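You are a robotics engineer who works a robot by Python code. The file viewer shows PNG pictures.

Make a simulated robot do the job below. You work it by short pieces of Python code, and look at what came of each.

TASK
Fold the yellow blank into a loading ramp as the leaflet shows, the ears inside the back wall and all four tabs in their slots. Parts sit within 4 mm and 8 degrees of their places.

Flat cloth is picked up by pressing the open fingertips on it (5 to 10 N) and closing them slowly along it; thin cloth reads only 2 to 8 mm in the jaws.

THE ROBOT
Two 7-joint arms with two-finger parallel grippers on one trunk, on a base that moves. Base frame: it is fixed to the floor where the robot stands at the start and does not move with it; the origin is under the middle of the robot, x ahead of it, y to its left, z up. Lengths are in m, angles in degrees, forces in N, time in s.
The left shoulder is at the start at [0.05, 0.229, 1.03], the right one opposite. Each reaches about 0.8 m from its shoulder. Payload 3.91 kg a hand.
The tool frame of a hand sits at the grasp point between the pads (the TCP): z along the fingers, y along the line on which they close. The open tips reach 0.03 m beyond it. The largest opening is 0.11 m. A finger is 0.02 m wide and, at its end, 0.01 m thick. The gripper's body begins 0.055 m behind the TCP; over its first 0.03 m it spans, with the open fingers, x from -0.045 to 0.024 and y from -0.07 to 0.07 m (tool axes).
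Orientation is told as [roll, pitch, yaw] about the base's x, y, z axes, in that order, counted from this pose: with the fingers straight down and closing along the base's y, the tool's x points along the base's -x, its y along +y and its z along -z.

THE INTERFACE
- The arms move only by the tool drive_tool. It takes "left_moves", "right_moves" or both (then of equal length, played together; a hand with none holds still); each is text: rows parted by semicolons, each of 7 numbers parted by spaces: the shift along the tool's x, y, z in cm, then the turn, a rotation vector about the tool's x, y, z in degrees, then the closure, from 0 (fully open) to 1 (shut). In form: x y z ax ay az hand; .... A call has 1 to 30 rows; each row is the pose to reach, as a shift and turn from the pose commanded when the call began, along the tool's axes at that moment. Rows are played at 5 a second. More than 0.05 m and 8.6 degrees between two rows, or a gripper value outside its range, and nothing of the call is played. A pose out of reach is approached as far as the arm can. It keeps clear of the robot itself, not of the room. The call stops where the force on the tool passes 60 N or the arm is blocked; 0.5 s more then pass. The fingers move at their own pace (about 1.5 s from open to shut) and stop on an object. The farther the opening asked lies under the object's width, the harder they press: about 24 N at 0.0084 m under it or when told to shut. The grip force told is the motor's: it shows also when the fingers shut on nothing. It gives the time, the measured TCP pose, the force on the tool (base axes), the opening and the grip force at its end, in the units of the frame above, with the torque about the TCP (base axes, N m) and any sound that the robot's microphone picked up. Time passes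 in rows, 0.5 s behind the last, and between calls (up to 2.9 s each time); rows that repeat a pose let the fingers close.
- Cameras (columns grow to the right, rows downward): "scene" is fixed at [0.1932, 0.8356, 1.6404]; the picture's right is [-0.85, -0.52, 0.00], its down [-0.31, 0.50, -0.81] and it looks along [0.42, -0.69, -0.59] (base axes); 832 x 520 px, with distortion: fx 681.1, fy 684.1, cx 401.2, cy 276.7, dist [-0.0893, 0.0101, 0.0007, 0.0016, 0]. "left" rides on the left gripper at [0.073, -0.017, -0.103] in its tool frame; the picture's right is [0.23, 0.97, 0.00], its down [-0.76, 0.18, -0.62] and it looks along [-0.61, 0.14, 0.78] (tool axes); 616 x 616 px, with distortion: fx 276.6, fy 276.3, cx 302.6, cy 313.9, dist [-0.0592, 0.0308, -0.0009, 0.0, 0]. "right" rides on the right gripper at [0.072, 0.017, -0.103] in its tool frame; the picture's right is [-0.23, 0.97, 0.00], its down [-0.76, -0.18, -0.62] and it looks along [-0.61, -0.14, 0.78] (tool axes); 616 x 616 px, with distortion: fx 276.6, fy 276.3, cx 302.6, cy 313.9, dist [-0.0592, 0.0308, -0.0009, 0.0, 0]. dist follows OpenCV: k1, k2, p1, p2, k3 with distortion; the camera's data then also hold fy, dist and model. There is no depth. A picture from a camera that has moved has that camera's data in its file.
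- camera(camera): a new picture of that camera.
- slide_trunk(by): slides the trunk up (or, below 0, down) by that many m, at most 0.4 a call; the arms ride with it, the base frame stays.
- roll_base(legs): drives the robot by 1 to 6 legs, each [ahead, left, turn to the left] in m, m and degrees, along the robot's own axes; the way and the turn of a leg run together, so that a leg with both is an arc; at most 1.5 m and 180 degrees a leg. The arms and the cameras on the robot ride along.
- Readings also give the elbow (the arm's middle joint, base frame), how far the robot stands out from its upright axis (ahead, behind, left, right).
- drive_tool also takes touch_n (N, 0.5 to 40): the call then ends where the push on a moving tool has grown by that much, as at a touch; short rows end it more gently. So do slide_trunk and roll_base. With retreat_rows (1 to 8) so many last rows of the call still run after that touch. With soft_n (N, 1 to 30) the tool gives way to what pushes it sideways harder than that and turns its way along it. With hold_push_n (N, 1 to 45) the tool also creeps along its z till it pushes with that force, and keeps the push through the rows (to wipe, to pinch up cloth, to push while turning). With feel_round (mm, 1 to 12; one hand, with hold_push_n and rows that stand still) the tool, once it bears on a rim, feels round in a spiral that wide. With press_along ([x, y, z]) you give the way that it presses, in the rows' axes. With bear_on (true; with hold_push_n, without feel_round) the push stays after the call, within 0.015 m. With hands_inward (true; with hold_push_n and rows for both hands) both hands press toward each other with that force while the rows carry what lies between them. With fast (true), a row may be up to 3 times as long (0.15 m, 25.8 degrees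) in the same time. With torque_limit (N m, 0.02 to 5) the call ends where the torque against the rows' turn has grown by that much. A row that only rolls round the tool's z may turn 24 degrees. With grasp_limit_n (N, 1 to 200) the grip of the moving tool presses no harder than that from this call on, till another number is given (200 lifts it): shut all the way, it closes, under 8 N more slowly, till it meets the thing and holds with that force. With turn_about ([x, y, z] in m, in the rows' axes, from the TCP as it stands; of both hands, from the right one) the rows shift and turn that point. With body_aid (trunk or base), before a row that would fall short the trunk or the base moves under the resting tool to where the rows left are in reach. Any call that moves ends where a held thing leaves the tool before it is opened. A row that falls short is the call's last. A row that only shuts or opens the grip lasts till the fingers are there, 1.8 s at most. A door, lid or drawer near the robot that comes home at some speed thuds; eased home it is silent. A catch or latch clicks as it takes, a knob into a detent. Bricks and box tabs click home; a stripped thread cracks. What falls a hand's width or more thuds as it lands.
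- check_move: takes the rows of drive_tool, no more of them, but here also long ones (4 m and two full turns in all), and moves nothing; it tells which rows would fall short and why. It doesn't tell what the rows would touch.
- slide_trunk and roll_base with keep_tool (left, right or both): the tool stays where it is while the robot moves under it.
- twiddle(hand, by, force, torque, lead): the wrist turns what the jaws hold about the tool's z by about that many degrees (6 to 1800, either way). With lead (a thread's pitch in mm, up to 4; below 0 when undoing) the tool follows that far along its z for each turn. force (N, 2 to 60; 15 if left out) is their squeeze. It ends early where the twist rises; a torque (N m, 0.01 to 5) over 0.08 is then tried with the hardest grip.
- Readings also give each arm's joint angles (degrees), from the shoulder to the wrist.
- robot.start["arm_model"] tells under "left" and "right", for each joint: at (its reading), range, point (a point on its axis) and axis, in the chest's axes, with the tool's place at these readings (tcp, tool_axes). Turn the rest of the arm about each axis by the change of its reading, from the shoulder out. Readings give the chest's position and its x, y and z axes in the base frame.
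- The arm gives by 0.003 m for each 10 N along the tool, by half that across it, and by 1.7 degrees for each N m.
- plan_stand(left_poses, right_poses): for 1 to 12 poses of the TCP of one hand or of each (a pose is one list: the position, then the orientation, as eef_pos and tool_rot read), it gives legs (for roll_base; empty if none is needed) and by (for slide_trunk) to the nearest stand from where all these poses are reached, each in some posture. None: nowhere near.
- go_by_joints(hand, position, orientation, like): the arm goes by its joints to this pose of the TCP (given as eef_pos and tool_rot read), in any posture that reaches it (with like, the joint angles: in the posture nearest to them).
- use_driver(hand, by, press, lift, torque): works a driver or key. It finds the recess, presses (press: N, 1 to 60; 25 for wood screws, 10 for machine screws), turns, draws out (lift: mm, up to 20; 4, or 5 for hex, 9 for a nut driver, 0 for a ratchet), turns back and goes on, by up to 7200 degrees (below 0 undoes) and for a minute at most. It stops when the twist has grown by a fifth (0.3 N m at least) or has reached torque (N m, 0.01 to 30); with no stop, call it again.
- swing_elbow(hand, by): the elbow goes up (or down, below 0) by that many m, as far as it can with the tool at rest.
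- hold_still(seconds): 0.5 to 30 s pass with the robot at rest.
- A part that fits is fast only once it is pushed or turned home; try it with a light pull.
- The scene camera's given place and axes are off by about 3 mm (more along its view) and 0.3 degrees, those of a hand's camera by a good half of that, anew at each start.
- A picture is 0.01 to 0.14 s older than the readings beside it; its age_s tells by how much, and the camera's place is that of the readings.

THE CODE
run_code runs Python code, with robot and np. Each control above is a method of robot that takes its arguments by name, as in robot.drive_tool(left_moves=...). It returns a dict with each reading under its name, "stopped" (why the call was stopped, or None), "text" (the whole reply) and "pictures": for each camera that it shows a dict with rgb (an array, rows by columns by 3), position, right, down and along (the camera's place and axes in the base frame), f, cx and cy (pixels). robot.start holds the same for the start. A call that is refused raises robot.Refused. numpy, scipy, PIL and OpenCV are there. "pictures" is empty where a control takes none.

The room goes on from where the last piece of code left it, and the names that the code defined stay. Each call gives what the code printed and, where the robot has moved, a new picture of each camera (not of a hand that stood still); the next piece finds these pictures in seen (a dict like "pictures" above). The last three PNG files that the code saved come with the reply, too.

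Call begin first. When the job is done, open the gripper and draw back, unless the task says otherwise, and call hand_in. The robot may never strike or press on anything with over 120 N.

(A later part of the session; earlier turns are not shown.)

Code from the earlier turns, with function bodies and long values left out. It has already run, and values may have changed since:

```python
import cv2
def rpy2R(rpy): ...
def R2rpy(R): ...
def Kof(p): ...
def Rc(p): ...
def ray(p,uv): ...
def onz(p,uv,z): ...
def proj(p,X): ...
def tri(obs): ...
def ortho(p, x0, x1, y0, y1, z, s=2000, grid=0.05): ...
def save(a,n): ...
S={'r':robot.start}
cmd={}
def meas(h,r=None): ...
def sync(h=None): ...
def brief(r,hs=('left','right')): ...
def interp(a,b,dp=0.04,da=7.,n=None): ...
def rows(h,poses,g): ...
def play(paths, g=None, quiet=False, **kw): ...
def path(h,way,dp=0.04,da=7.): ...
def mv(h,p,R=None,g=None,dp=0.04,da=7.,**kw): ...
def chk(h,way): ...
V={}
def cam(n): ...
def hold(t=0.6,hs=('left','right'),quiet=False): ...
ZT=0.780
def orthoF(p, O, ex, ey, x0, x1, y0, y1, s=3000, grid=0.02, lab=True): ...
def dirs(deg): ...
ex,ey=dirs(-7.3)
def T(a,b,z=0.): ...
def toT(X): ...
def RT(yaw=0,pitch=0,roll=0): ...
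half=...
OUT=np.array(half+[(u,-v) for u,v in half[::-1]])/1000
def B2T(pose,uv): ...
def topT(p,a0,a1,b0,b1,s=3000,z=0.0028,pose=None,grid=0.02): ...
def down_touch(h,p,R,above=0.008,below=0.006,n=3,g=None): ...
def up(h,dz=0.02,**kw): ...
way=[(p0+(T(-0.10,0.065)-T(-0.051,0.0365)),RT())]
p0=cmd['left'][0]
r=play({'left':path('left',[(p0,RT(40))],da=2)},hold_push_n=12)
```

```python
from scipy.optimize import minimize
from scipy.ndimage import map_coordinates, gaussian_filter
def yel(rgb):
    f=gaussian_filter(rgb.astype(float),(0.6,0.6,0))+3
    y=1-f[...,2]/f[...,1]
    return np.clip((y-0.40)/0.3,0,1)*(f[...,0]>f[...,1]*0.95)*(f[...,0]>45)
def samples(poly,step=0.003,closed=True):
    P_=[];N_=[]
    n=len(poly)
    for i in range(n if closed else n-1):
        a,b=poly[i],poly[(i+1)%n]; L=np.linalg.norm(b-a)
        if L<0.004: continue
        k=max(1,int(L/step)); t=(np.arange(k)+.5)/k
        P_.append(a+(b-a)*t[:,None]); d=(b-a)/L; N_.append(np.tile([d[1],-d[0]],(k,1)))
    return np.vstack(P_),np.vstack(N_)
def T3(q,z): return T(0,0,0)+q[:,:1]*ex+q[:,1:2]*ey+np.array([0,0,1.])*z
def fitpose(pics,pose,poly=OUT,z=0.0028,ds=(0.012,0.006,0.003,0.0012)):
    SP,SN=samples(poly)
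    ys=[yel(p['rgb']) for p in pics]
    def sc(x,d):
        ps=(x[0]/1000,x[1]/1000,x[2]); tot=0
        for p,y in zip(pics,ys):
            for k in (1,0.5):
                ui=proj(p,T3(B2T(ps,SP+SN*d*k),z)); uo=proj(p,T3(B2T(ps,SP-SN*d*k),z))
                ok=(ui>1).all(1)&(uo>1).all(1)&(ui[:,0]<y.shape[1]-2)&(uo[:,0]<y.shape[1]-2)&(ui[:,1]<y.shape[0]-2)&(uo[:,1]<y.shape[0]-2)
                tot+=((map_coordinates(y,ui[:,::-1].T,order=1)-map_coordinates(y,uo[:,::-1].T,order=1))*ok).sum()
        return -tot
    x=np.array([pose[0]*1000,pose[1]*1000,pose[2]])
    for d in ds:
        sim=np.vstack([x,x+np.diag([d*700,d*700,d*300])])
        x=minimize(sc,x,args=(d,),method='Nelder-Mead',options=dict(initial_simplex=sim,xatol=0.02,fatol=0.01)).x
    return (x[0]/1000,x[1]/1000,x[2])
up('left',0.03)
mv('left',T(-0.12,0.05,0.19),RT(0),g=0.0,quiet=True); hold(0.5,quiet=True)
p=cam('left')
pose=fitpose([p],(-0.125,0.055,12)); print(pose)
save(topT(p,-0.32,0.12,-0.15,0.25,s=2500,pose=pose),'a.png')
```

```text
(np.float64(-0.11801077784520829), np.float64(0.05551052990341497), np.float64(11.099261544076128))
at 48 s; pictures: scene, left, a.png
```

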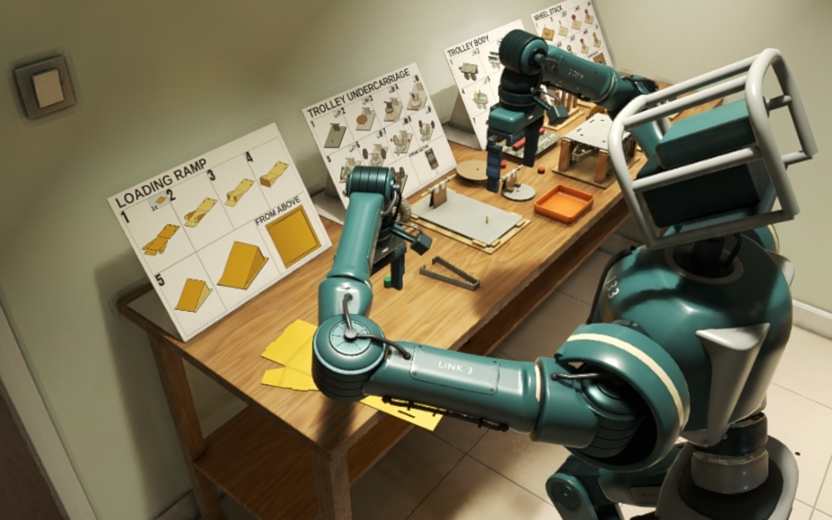

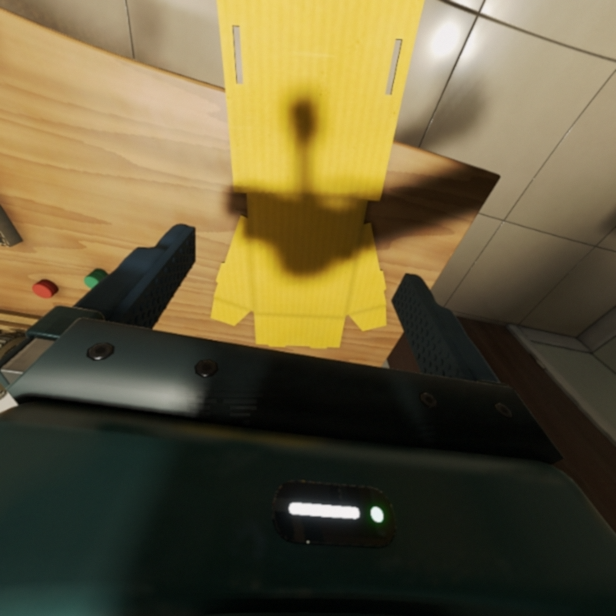

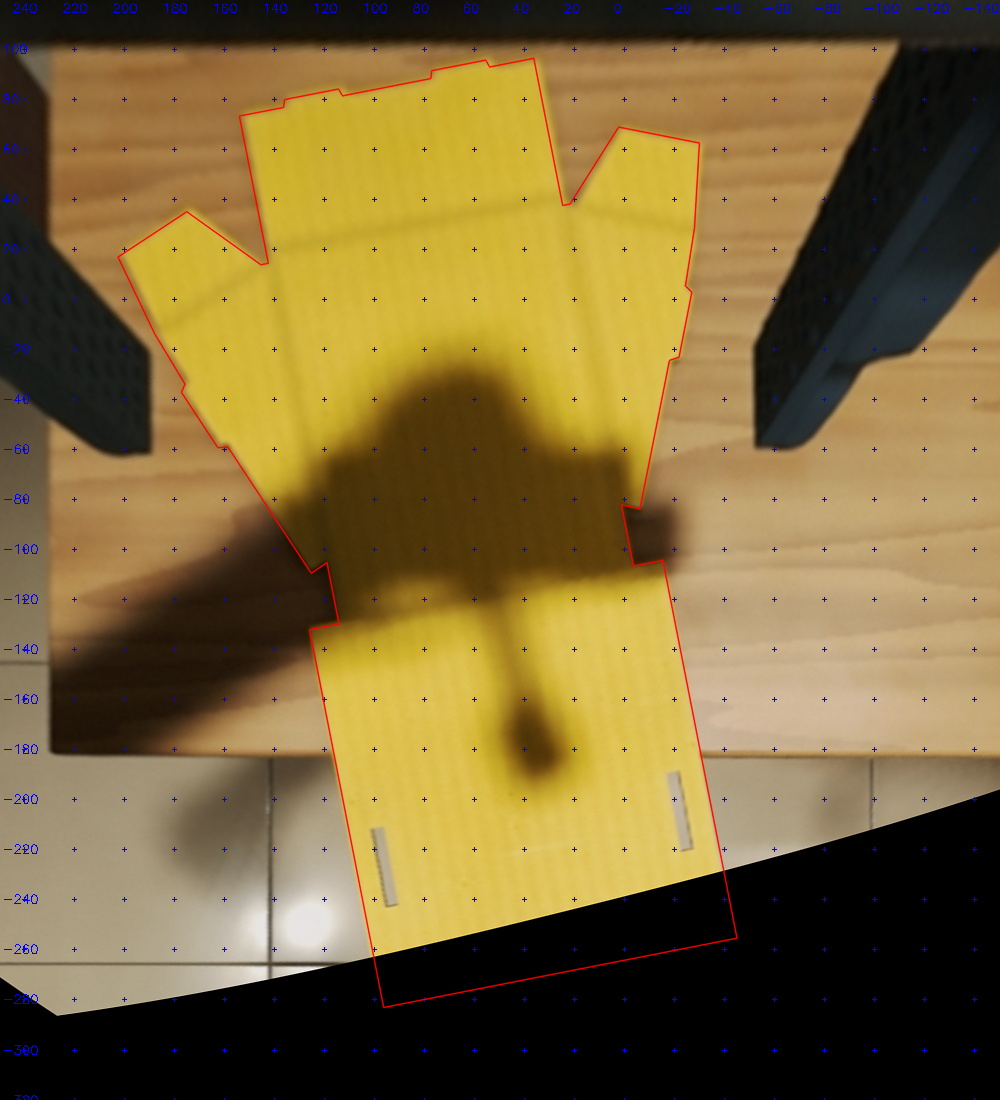

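```python
def gw(w): return 1-w/0.11
def Bp(pose,u,v,z=0.): 
    q=B2T(pose,(u,v)); return T(q[0],q[1],z)
mv('left',Bp(pose,0.010,0,0.06),RT(pose[2]),g=gw(0.098),quiet=True)
r=down_touch('left',Bp(pose,0.010,0,0.033),RT(pose[2]))
r=play({'left':[cmd['left']]*6},hold_push_n=10,bear_on=True,quiet=True)
V['d1']=cam('left')
p0=cmd['left'][0]; z0=p0[2]-ZT
r=play({'left':path('left',[(T(-0.05,0.06,z0),RT(pose[2]+50))],da=2,dp=0.003)},hold_push_n=10)
sync('left')
V['d2']=cam('left')
save(np.hstack([V['d1']['rgb'],V['d2']['rgb']]),'a.png')
```

```text
t 58.6 stopped: None
  left [0.7654, 0.1012, 0.8117] [0.0, 0.0, 53.4] F [-3.2, 1.0, 10.9] T [0.02, 0.12, -0.25] w 0.0982 gf 1.2
  >> left joints allow a turn about the tool's z of: [100.0, -240.0]
at 59 s; pictures: scene, left, a.png
```

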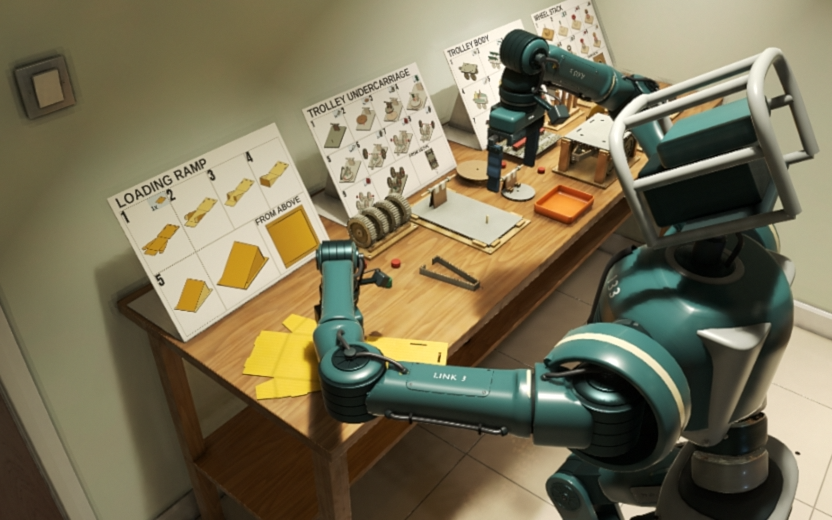

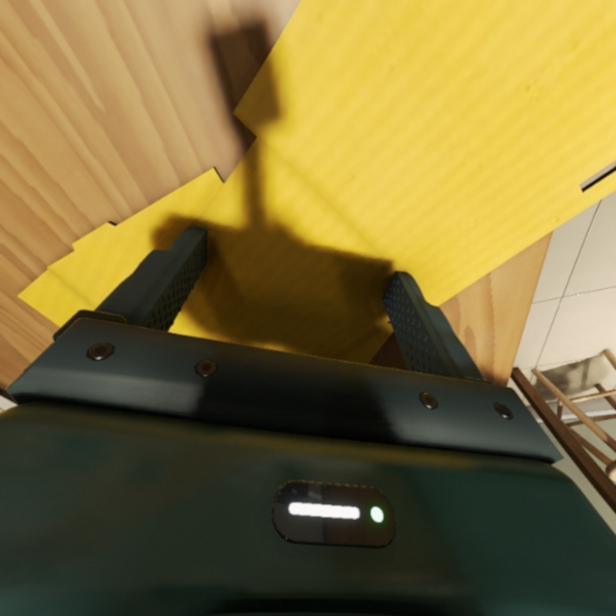

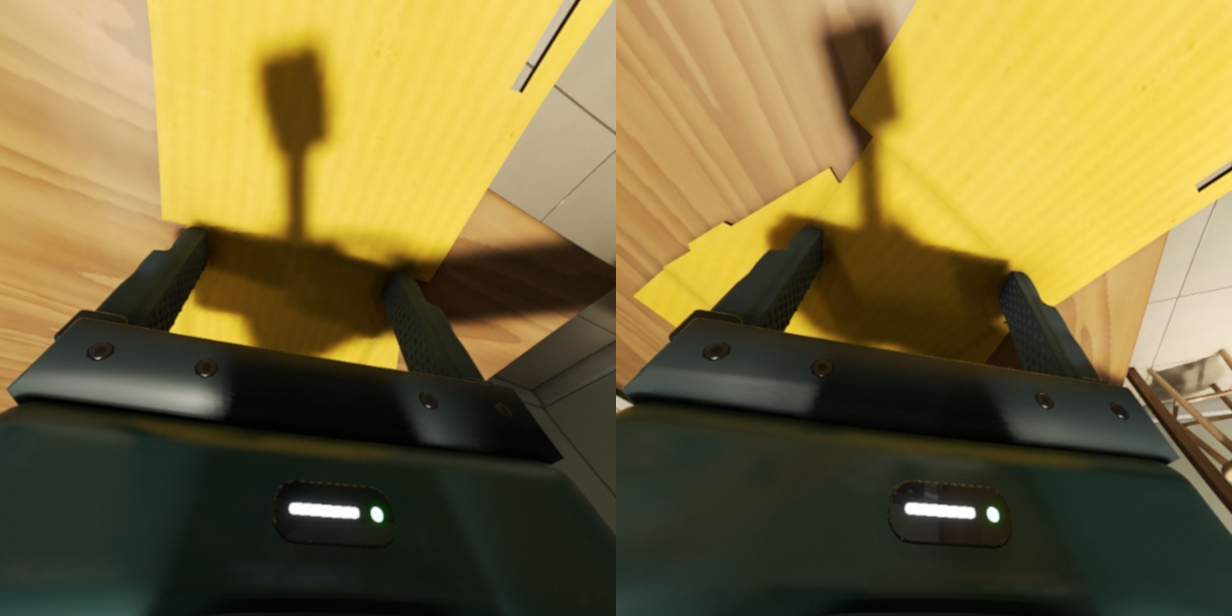

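```python
up('left',0.03)
mv('left',T(-0.08,0.07,0.19),RT(20),g=0.0,quiet=True); hold(0.5,quiet=True)
p=cam('left')
pose=fitpose([p],(-0.075,0.055,32)); print(pose)
save(topT(p,-0.28,0.16,-0.15,0.25,s=2000,pose=pose),'a.png')
```

```text
(np.float64(-0.0828566988691027), np.float64(0.04622336331858631), np.float64(31.634723717722295))
at 61 s; pictures: scene, left, a.png
```

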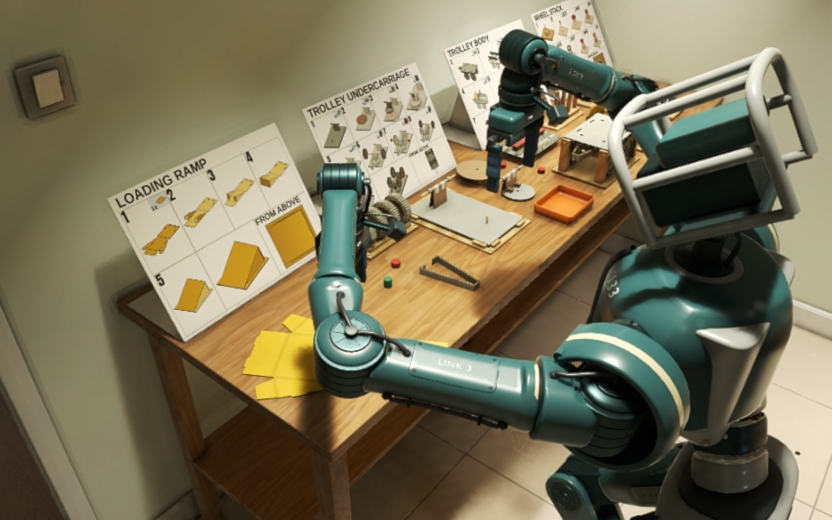

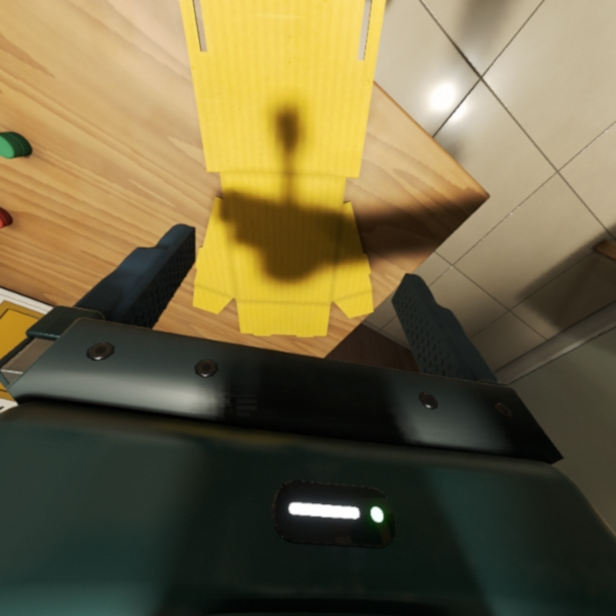

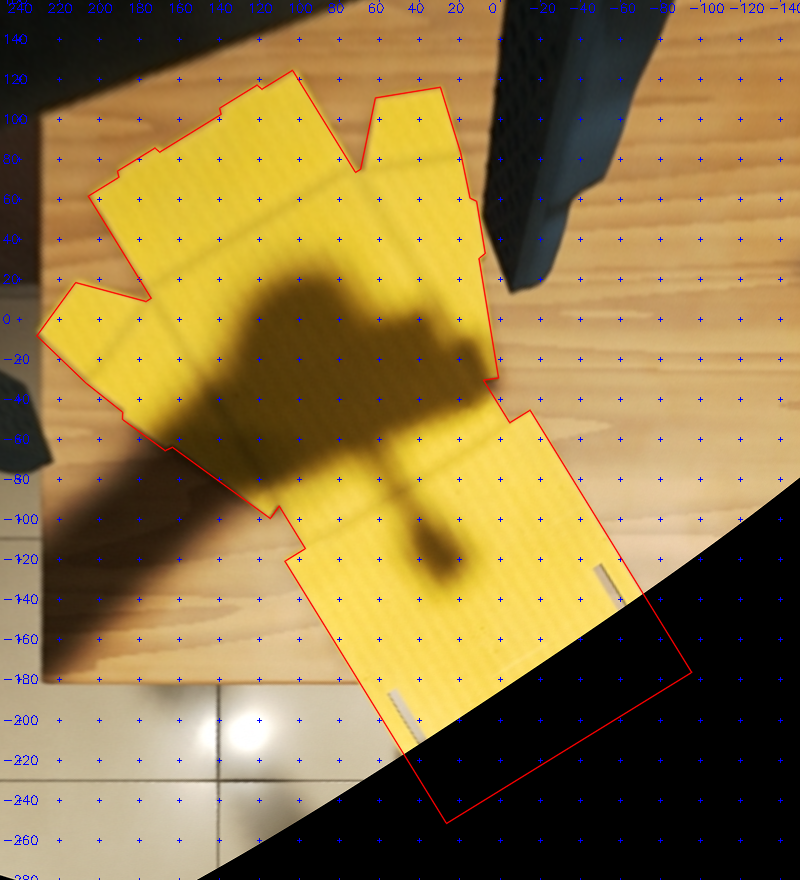

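```python
piv=B2T(pose,(0.012,0)); th0=pose[2]
mv('left',T(piv[0],piv[1],0.06),RT(-30),g=1.0,quiet=True)
r=down_touch('left',T(piv[0],piv[1],0.033),RT(-30))
r=play({'left':[cmd['left']]*6},hold_push_n=4,bear_on=True)
def around(th,u,v,z): 
    q=B2T((piv[0],piv[1],th),(u-0.012,v)); return T(q[0],q[1],z)
sync('right')
chk('right',[(around(th0,-0.146,0.095,0.12),RT(th0)),(around(th0,-0.146,0.095,0.022),RT(th0)),(around(72,-0.146,0.083,0.022),RT(72))])
```

```text
t 67.2 stopped: None
  left [0.7434, 0.0959, 0.8125] [0.0, 0.0, -36.8] F [-0.6, 0.7, 4.0] T [0.02, 0.01, 0.01] w 0.0 gf 19.2
  >> left joints allow a turn about the tool's z of: [10.0, -330.0]
every row is in reach
at 67 s; pictures: scene, left
```

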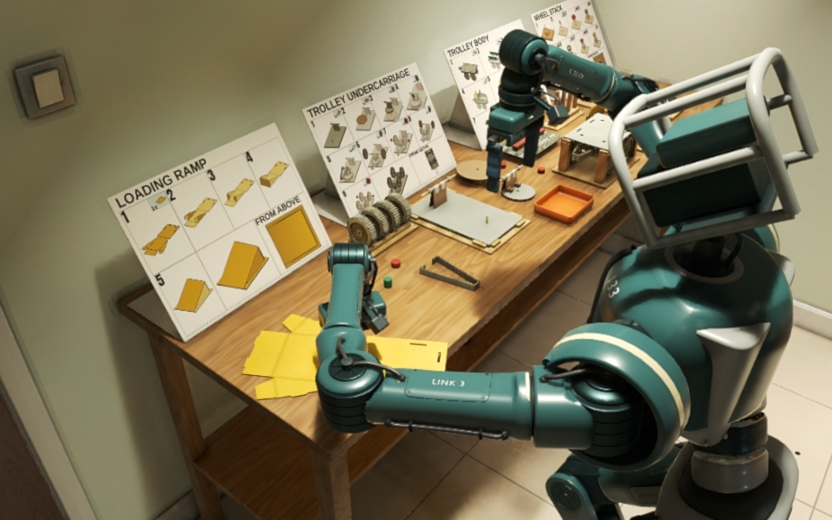

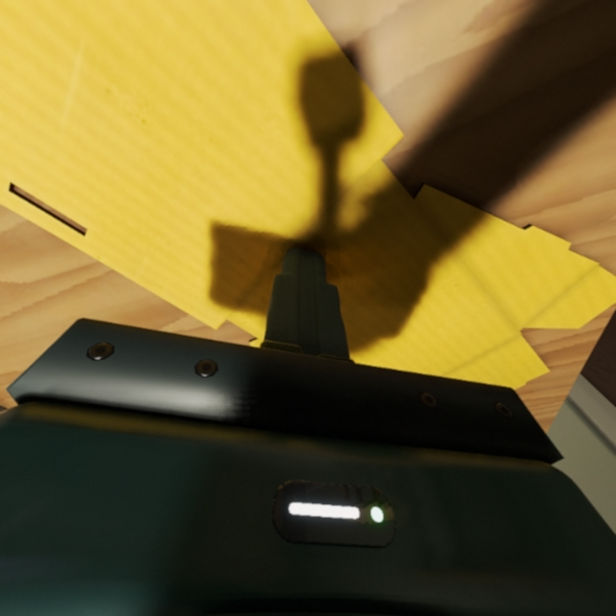

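```python
print(S['r']['left_elbow'])
mv('right',around(th0,-0.146,0.095,0.10),RT(th0),g=1.0)
mv('right',around(th0,-0.146,0.095,0.022),RT(th0),dp=0.02,touch_n=5)
way=[(around(t,-0.146,0.083,0.022),RT(t)) for t in np.linspace(th0,70,20)]
r=play({'right':way},touch_n=6); brief(r)
```

```text
[0.5692, 0.3411, 1.0069]
t 69.8 stopped: None
  right [0.5609, 0.1169, 0.8799] [-0.2, -0.2, 24.1] F [0.7, -0.1, 0.0] T [-0.02, -0.02, -0.01] w 0.0001 gf 18.6
  >> right joints allow a turn about the tool's z of: [290.0, -50.0]
t 73.4 stopped: None
  right [0.5599, 0.1165, 0.801] [-0.1, -0.2, 24.1] F [-1.5, 0.1, 0.3] T [-0.02, 0.01, 0.03] w 0.0001 gf 18.9
  >> right joints allow a turn about the tool's z of: [290.0, -50.0]
t 79.1 stopped: None
  right [0.5979, -0.0068, 0.8027] [-0.1, 0.0, 62.9] F [-0.4, 0.5, 1.2] T [0.03, -0.01, 0.03] w 0.0001 gf 18.8
  >> right joints allow a turn about the tool's z of: [360.0, -10.0]
t 79.1 stopped: None
  left [0.7434, 0.0958, 0.8125] [0.0, 0.1, -36.8] F [-0.1, -0.2, 3.7] T [-0.03, 0.01, 0.0] w 0.0 gf 18.3
  right [0.5979, -0.0068, 0.8027] [-0.1, 0.0, 62.9] F [-0.4, 0.5, 1.2] T [0.03, -0.01, 0.03] w 0.0001 gf 18.8
  >> right joints allow a turn about the tool's z of: [360.0, -10.0]
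at 79 s; pictures: scene, right
```

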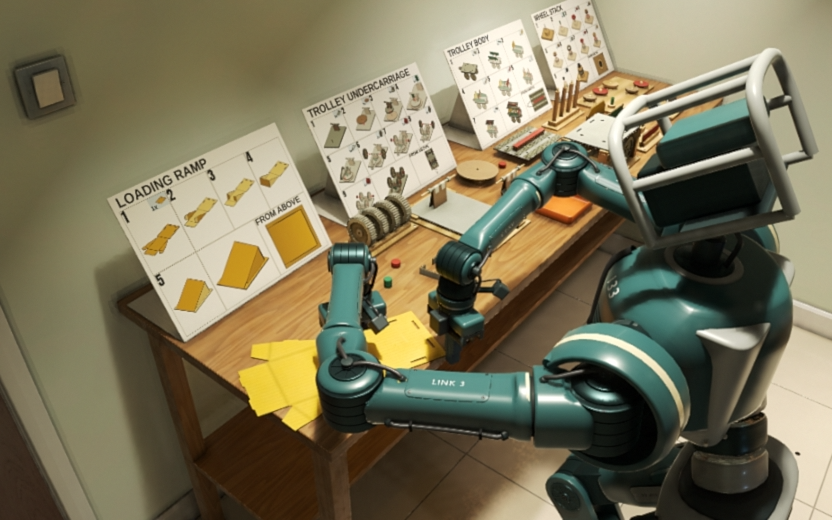

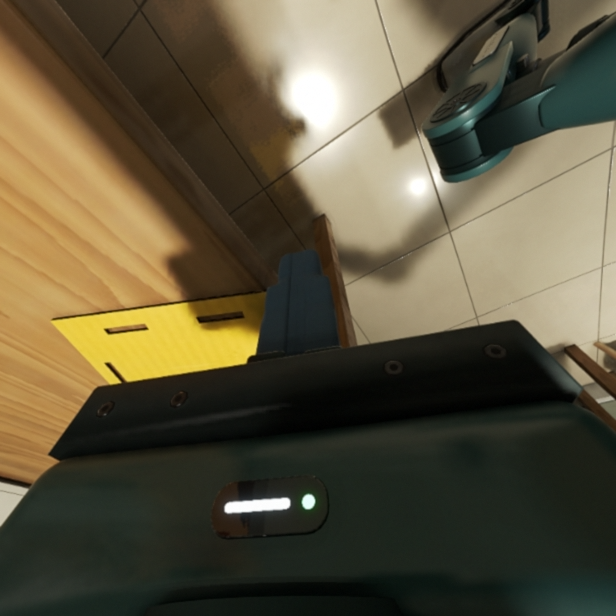

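```python
p,R=cmd['right']; mv('right',p+[-0.01,0,0.02],R,quiet=True)
mv('right',T(-0.2,-0.15,0.16),RT(0),quiet=True)
sync('left')
r=play({'left':[cmd['left']]*4},hold_push_n=10,bear_on=True,quiet=True)
p0,R=cmd['left']
r=play({'left':path('left',[(p0+0.035*ey,R)],dp=0.002)},hold_push_n=10)
sync('left'); up('left',0.03)
mv('left',T(-0.06,0.10,0.19),RT(20),g=0.0,quiet=True); hold(0.5,quiet=True)
p=cam('left')
pose=fitpose([p],(-0.077,0.075,70)); print(pose)
save(topT(p,-0.28,0.16,-0.15,0.33,s=2000,pose=pose),'a.png')
```

```text
t 87.3 stopped: None
  left [0.7488, 0.1291, 0.8128] [-0.5, -0.2, -36.8] F [-1.7, -3.4, 9.1] T [-0.09, 0.08, 0.07] w 0.0 gf 18.5
  >> left joints allow a turn about the tool's z of: [10.0, -330.0]
(np.float64(-0.0655477501636442), np.float64(0.07271899696996258), np.float64(63.89551056963701))
at 90 s; pictures: scene, right, left, a.png
```

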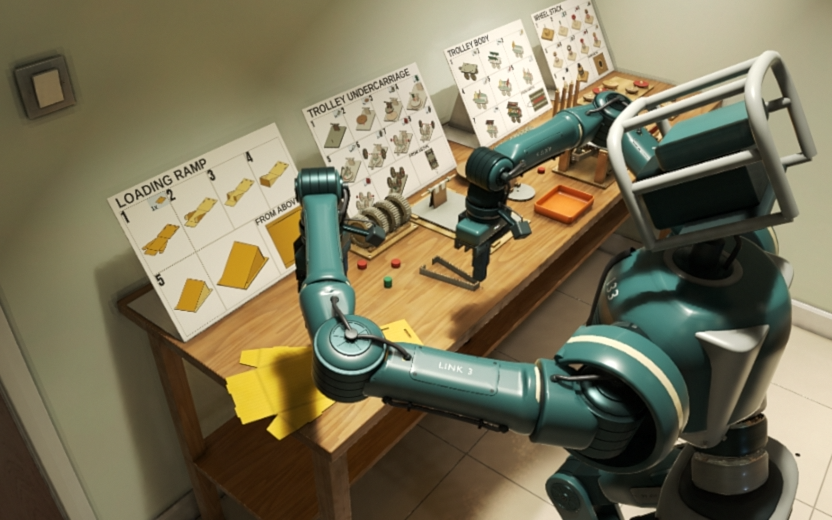

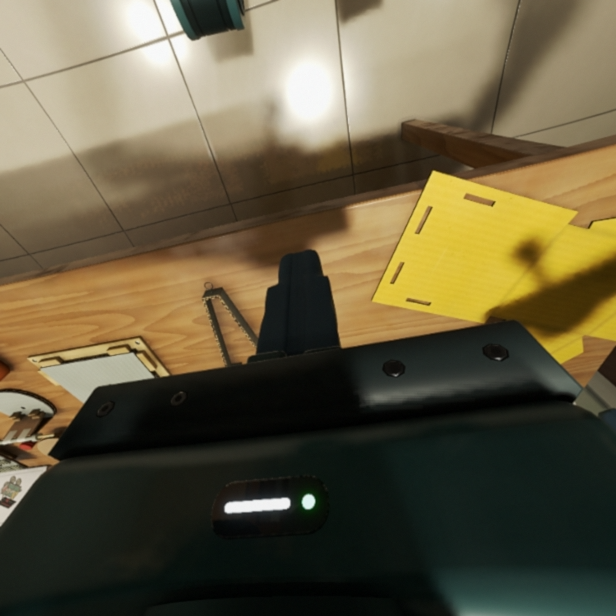

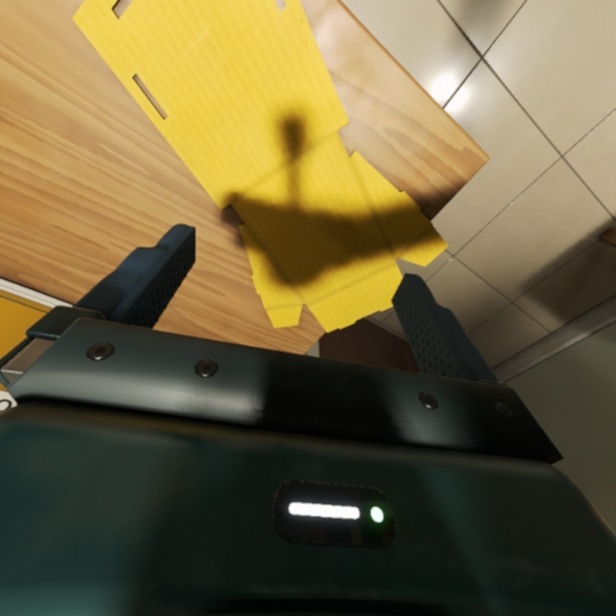

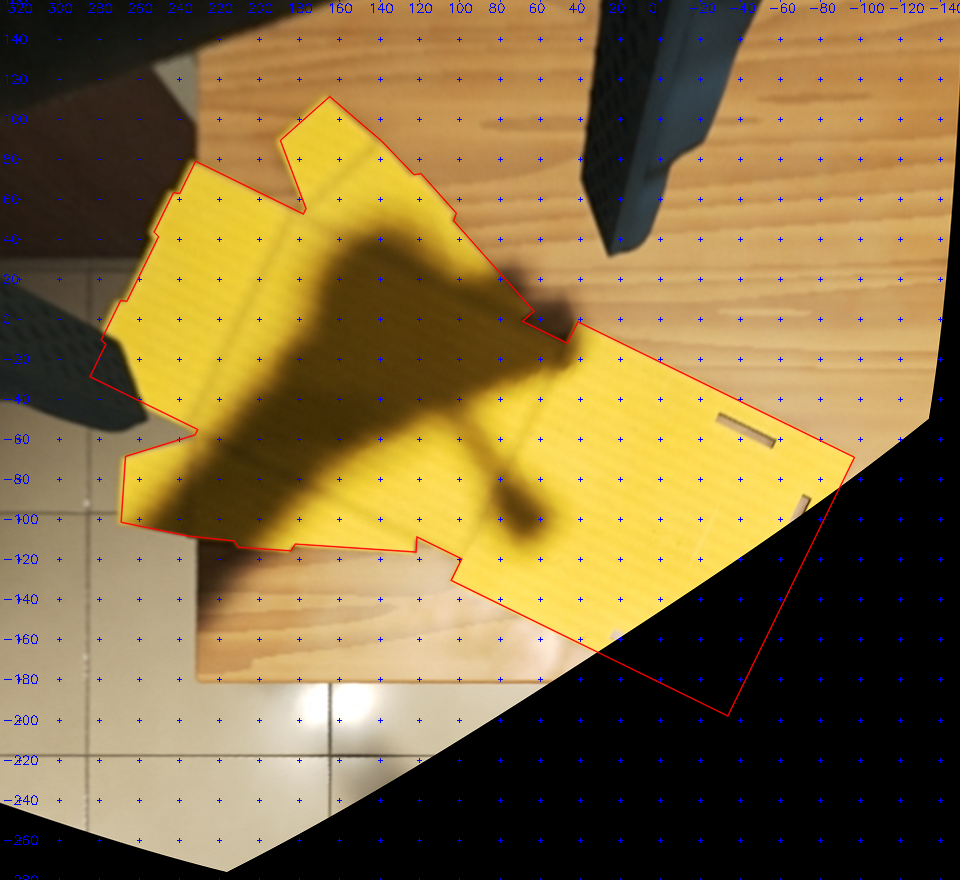

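```python
pr=seen['right']
for z in (0.0,0.07,0.14): print(z,toT(onz(pr,[(190,39),(243,27)],z)))
print(toT(np.array(S['r']['chest position'])), S['r']['stands out'])
print('leg',toT(onz(pr,[(402,124),(403,140)],0.0)))
```

```text
0.0 [[-0.4612 -0.4024 -0.78  ]
 [-0.4509 -0.2534 -0.78  ]]
0.07 [[-0.4486 -0.3843 -0.71  ]
 [-0.4389 -0.2453 -0.71  ]]
0.14 [[-0.4359 -0.3663 -0.64  ]
 [-0.4269 -0.2373 -0.64  ]]
[-0.5958 -0.1033  0.2539] [0.584, 0.295, 0.455, 0.398]
leg [[-0.1376  0.1623 -0.78  ]
 [-0.0921  0.1651 -0.78  ]]
at 90 s; pictures: none, as the robot has not moved
```

```python
r=robot.roll_base(legs=[[0.07,0.12,0]]); S['r']=r; sync(); brief(r); print(r['robot x, y, heading'])
piv=B2T(pose,(0.012,0)); th0=pose[2]
mv('left',around(th0,0.2,-0.08,0.10),RT(th0),g=1.0)
mv('right',T(piv[0],piv[1],0.07),RT(0),g=1.0,quiet=True)
r=down_touch('right',T(piv[0],piv[1],0.033),RT(0))
r=play({'right':[cmd['right']]*6},hold_push_n=6,bear_on=True)
```

```text
t 92.4 stopped: None
  left [0.8458, 0.2498, 0.9644] [0.2, -0.4, 12.3] F [-0.1, -0.2, -0.1] T [0.02, 0.02, -0.01] w 0.1097 gf 0.1
  right [0.6769, 0.018, 0.94] [0.1, -0.3, -7.1] F [-0.2, -0.5, -0.1] T [-0.01, -0.01, 0.01] w 0.0001 gf 18.9
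[0.2906, 0.1152, -7.1]
t 94.1 stopped: None
  left [0.9292, 0.2391, 0.88] [0.2, -0.1, 56.7] F [0.5, 0.2, 0.6] T [0.02, 0.02, -0.01] w 0.0003 gf 17.5
  >> left joints allow a turn about the tool's z of: [80.0, -260.0]
t 100.3 stopped: None
  right [0.7588, 0.125, 0.8133] [0.1, -0.3, -7.1] F [0.0, 0.8, 5.8] T [0.02, 0.01, 0.07] w 0.0001 gf 18.8
  >> right joints allow a turn about the tool's z of: [300.0, -60.0]
at 100 s; pictures: scene, right, left
```

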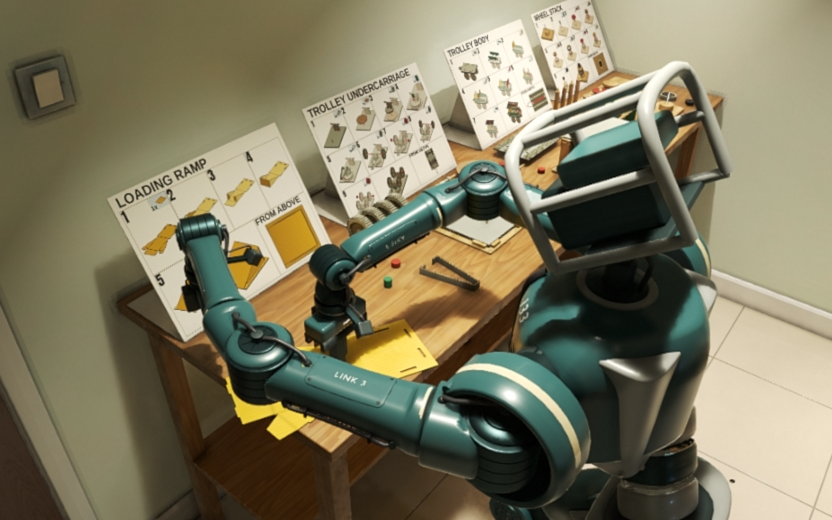

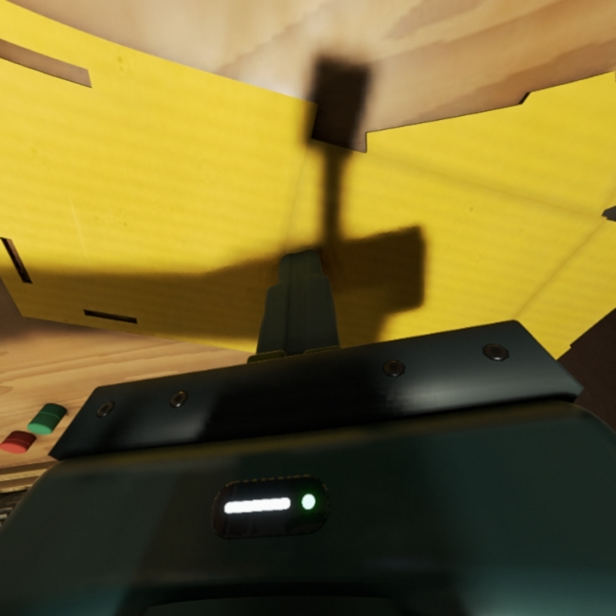

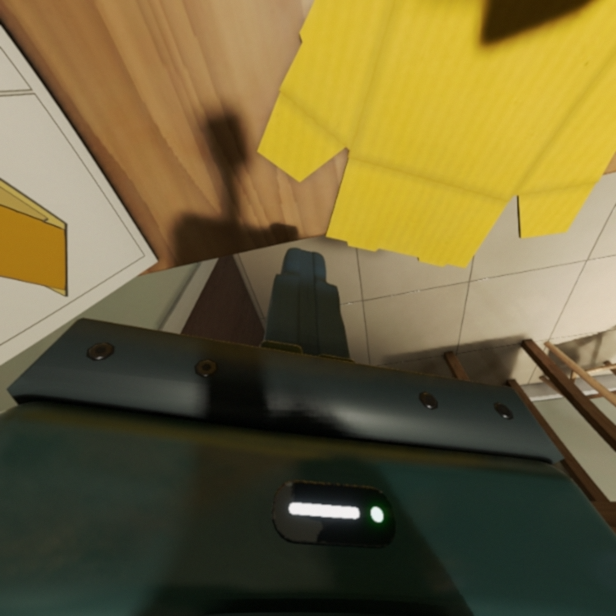

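```python
print('chair',toT(onz(seen['left'],[(450,355),(525,343)],0.0)))
r=down_touch('left',around(th0,0.2,-0.08,0.03),RT(th0)); brief(r,['left'])
zt=meas('left')[0][2]-ZT
way=[(around(t,0.2,-0.071,zt+0.0008),RT(t)) for t in np.linspace(th0,82,8)]+[(around(t,0.2,-0.071,zt-0.003),RT(t)) for t in np.linspace(85,125,16)]
r=play({'left':way},touch_n=6); brief(r)
```

```text
chair [[-0.4373  1.3577 -0.78  ]
 [-0.8101  1.3559 -0.78  ]]
t 104.1 stopped: stopped in row 12 (left hand): the force on the tool changed by as much as was asked; the commanded pose now lies on the row's line, as far along as the tool got
  left [0.9279, 0.2392, 0.8117] [0.1, -0.1, 56.6] F [-0.3, -0.4, -0.3] T [-0.01, 0.01, -0.01] w 0.0003 gf 17.4
  >> left joints allow a turn about the tool's z of: [80.0, -260.0]
  >> stopped in row 12 (left hand): the force on the tool changed by as much as was asked; the commanded pose now lies on the row's line, as far along as the tool got
t 113.3 stopped: None
  left [0.7363, 0.3255, 0.8056] [-0.3, 0.0, 117.6] F [0.8, 0.7, -0.2] T [0.0, -0.04, 0.01] w 0.0003 gf 16.9
  >> left joints allow a turn about the tool's z of: [170.0, -170.0]
t 113.3 stopped: None
  left [0.7363, 0.3255, 0.8056] [-0.3, 0.0, 117.6] F [0.8, 0.7, -0.2] T [0.0, -0.04, 0.01] w 0.0003 gf 16.9
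  right [0.7581, 0.1245, 0.8135] [-0.1, 0.0, -7.0] F [-0.9, -0.6, 5.5] T [0.0, 0.02, 0.05] w 0.0001 gf 18.8
  >> left joints allow a turn about the tool's z of: [170.0, -170.0]
at 113 s; pictures: scene, left
```

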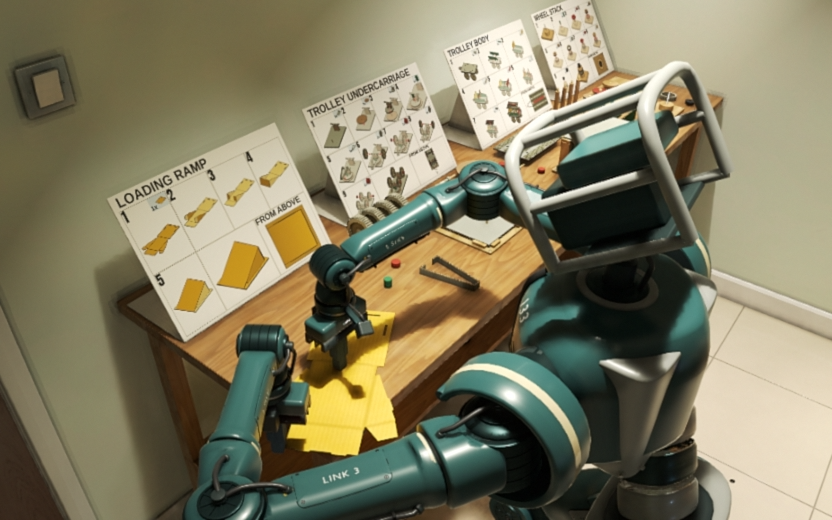

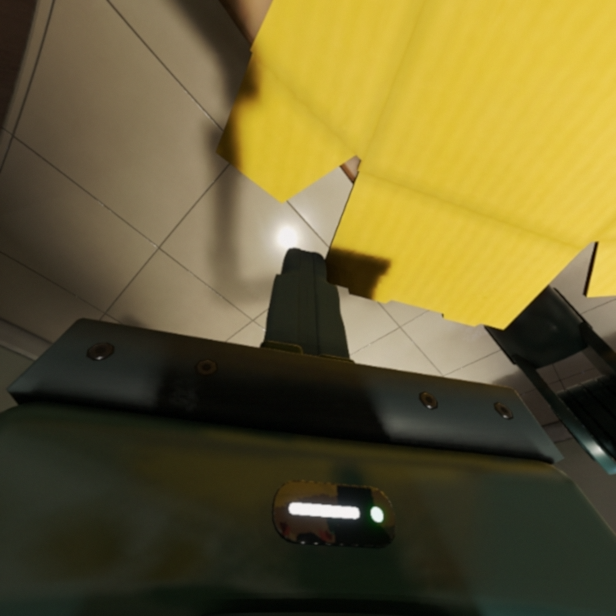

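```python
def zz(t): return 0.0318 if 133<t<168 else 0.027
way=[(around(t,0.206,-0.071,zz(t)),RT(t)) for t in np.linspace(127,181,22)]
r=play({'left':way},touch_n=6); brief(r)
mv('left',around(181,0.21,-0.085,0.10),RT(181),quiet=True)
mv('left',T(-0.2,0.24,0.16),RT(120),g=0,quiet=True); hold(0.5,quiet=True)
p=cam('left')
pose=fitpose([p,cam('scene')],(piv[0]+0.012,piv[1],180)); print(pose)
save(topT(p,-0.32,0.16,-0.1,0.33,s=2000,pose=pose),'a.png')
```

```text
t 122.1 stopped: None
  left [0.5759, 0.217, 0.8046] [-0.3, 0.1, 173.3] F [-0.2, 1.2, -1.1] T [0.01, -0.05, -0.02] w 0.0003 gf 16.9
  >> left joints allow a turn about the tool's z of: [270.0, -80.0]
t 122.1 stopped: None
  left [0.5759, 0.217, 0.8046] [-0.3, 0.1, 173.3] F [-0.2, 1.2, -1.1] T [0.01, -0.05, -0.02] w 0.0003 gf 16.9
  right [0.759, 0.1241, 0.8128] [-0.1, 0.0, -7.0] F [-0.5, -1.0, 6.7] T [-0.05, 0.04, 0.05] w 0.0001 gf 19.0
  >> left joints allow a turn about the tool's z of: [270.0, -80.0]
(np.float64(-0.04218025213326604), np.float64(0.06910535586604577), np.float64(177.7676667945238))
at 126 s; pictures: scene, left, a.png
```

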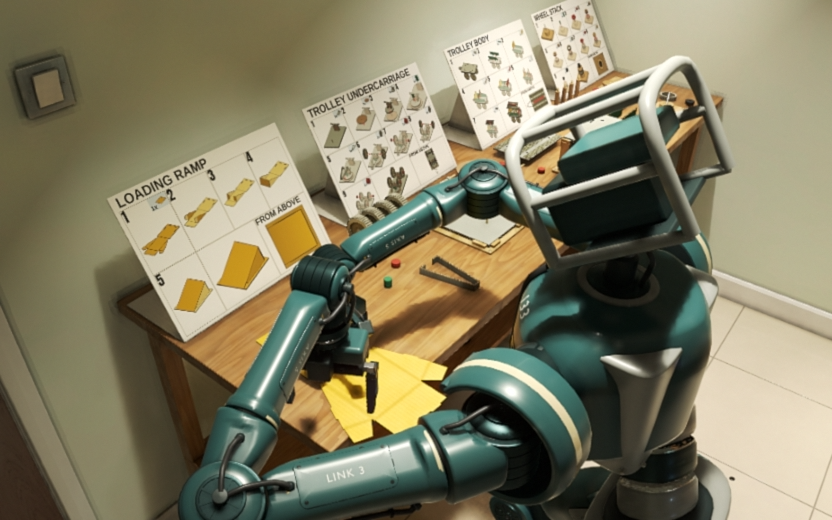

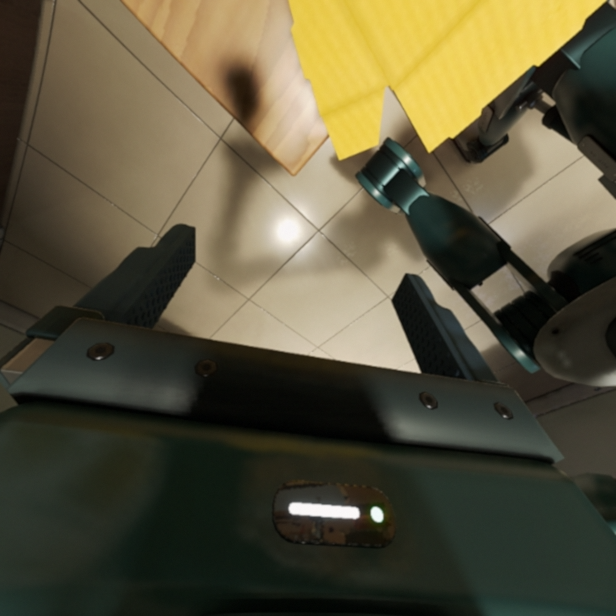

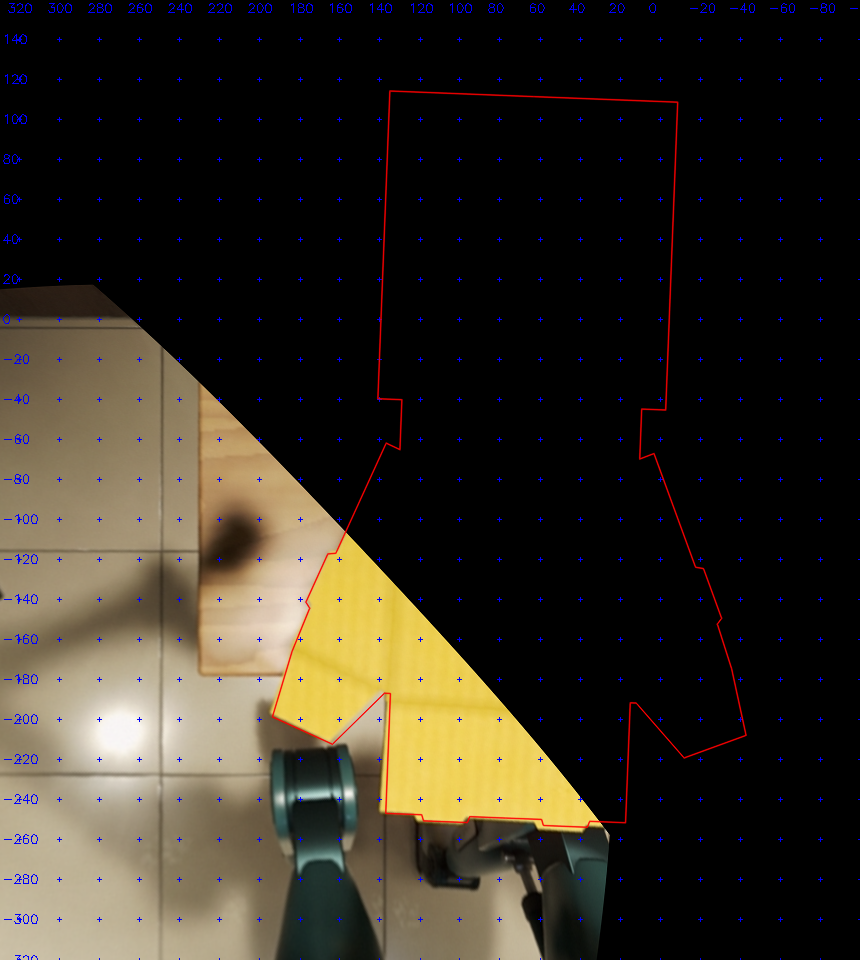

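```python
mv('left',T(-0.15,0.28,0.18),RT(20),quiet=True)
sync('right')
r=play({'right':[cmd['right']]*4},hold_push_n=10,bear_on=True,quiet=True)
p0,R=cmd['right']
r=play({'right':path('right',[(p0-0.060*ex,R)],dp=0.0025)},hold_push_n=10)
sync('right'); up('right',0.03)
mv('right',T(-0.08,0.0,0.19),RT(0),g=0.0,quiet=True)
r=robot.roll_base(legs=[[-0.10,0.055,0]]); S['r']=r; sync(); print(r['robot x, y, heading'])
hold(0.5)
p=cam('right')
pose=fitpose([p],(-0.097,0.069,178)); print(pose)
save(topT(p,-0.34,0.1,-0.1,0.25,s=2300,pose=pose),'a.png')
```

```text
t 135.8 stopped: None
  right [0.7015, 0.1324, 0.8133] [0.1, -0.3, -7.1] F [5.4, -1.3, 11.0] T [-0.04, -0.06, 0.03] w 0.0001 gf 19.0
  >> right joints allow a turn about the tool's z of: [290.0, -70.0]
[0.1963, 0.1845, -6.9]
t 139.7 stopped: None
  left [0.6049, 0.4006, 0.9566] [-0.1, -0.2, 12.6] F [-0.1, 0.1, 0.3] T [0.0, 0.01, -0.03] w 0.1101 gf 0.0
  right [0.6332, 0.1158, 0.965] [0.0, 0.5, -7.2] F [0.4, 0.1, -0.5] T [0.03, 0.0, -0.02] w 0.1101 gf 0.2
(np.float64(-0.09243966238332325), np.float64(0.07034051127586557), np.float64(177.24321802771274))
at 140 s; pictures: scene, right, left, a.png
```

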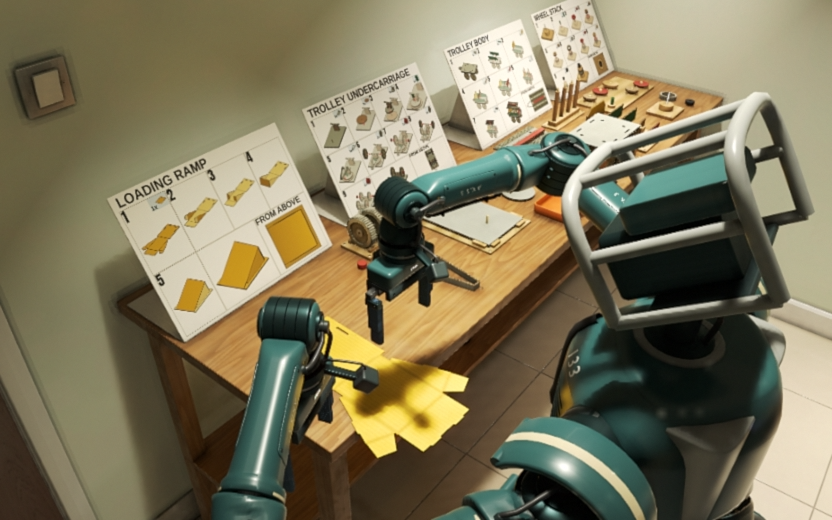

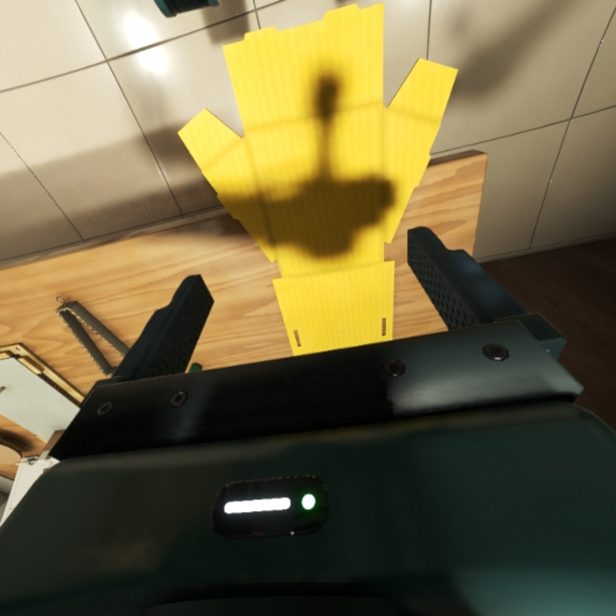

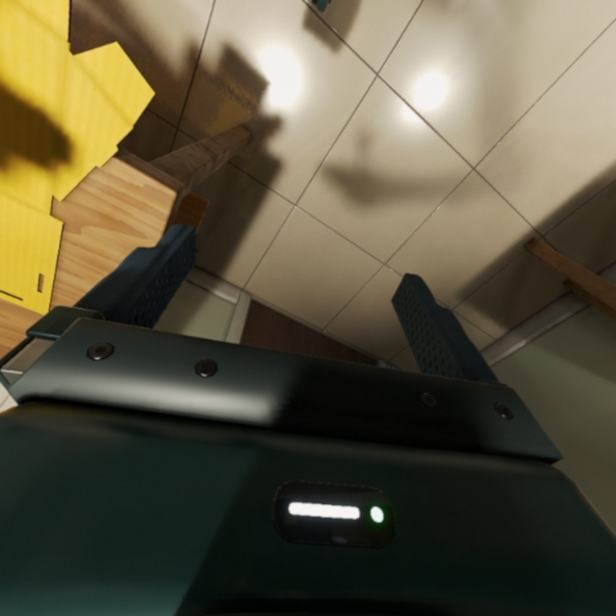

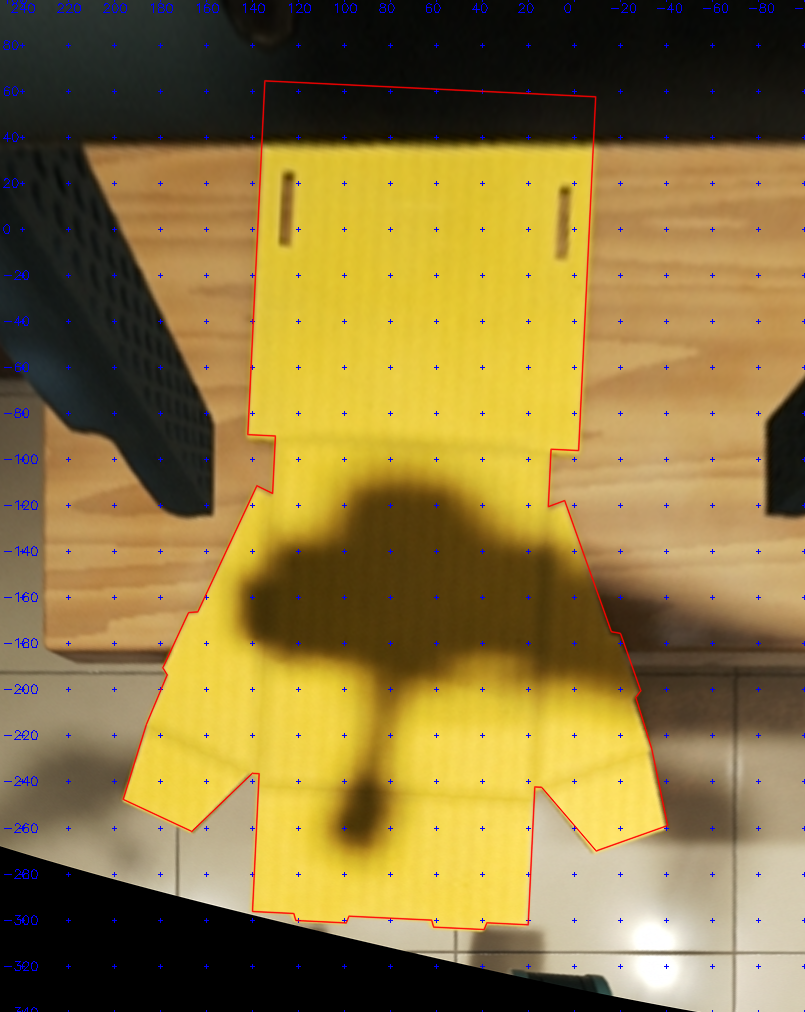

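```python
CAL={'left':[],'right':[]}
def shot(h,t=0.6):
    hold(t,quiet=True); p=dict(cam(h)); p['hand']=h; p['tool']=meas(h); return p
def view(h,target,yaw,pitch,dist):
    R=RT(yaw,pitch)
    c=np.array([0.073,-0.017 if h=='left' else 0.017,-0.103]); d=np.array([-0.33,0.08 if h=='left' else -0.08,0.94])
    return np.array(target)-R@(c+d*dist),R
ctr=Bp(pose,0.06,0,0)
mv('left',T(-0.25,0.42,0.22),RT(0),quiet=True)
for yaw,pitch,dist in [(0,0,0.33),(45,0,0.26),(-90,0,0.30),(-180,0,0.33),(-180,15,0.25),(-90,-20,0.27),(0,-20,0.27)]:
    p,R=view('right',ctr,yaw,pitch,dist)
    r=mv('right',p,R,quiet=True); 
    if 'out of reach' in r['text']: print('oor',yaw); sync('right')
    CAL['right'].append(shot('right'))
mv('right',T(-0.25,-0.25,0.22),RT(0),quiet=True)
for yaw,pitch,dist in [(0,0,0.33),(-30,0,0.26),(90,0,0.30),(180,0,0.33),(180,15,0.25),(90,-20,0.27),(0,-20,0.27)]:
    p,R=view('left',ctr,yaw,pitch,dist)
    r=mv('left',p,R,quiet=True); 
    if 'out of reach' in r['text']: print('oor',yaw); sync('left')
    CAL['left'].append(shot('left'))
for h in CAL: save(np.vstack([np.hstack([q['rgb'][:360] for q in CAL[h][i:i+3]]) for i in (0,3)]),h+'.png')
```

```text
at 188 s; pictures: scene, right, left, left.png, right.png
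```

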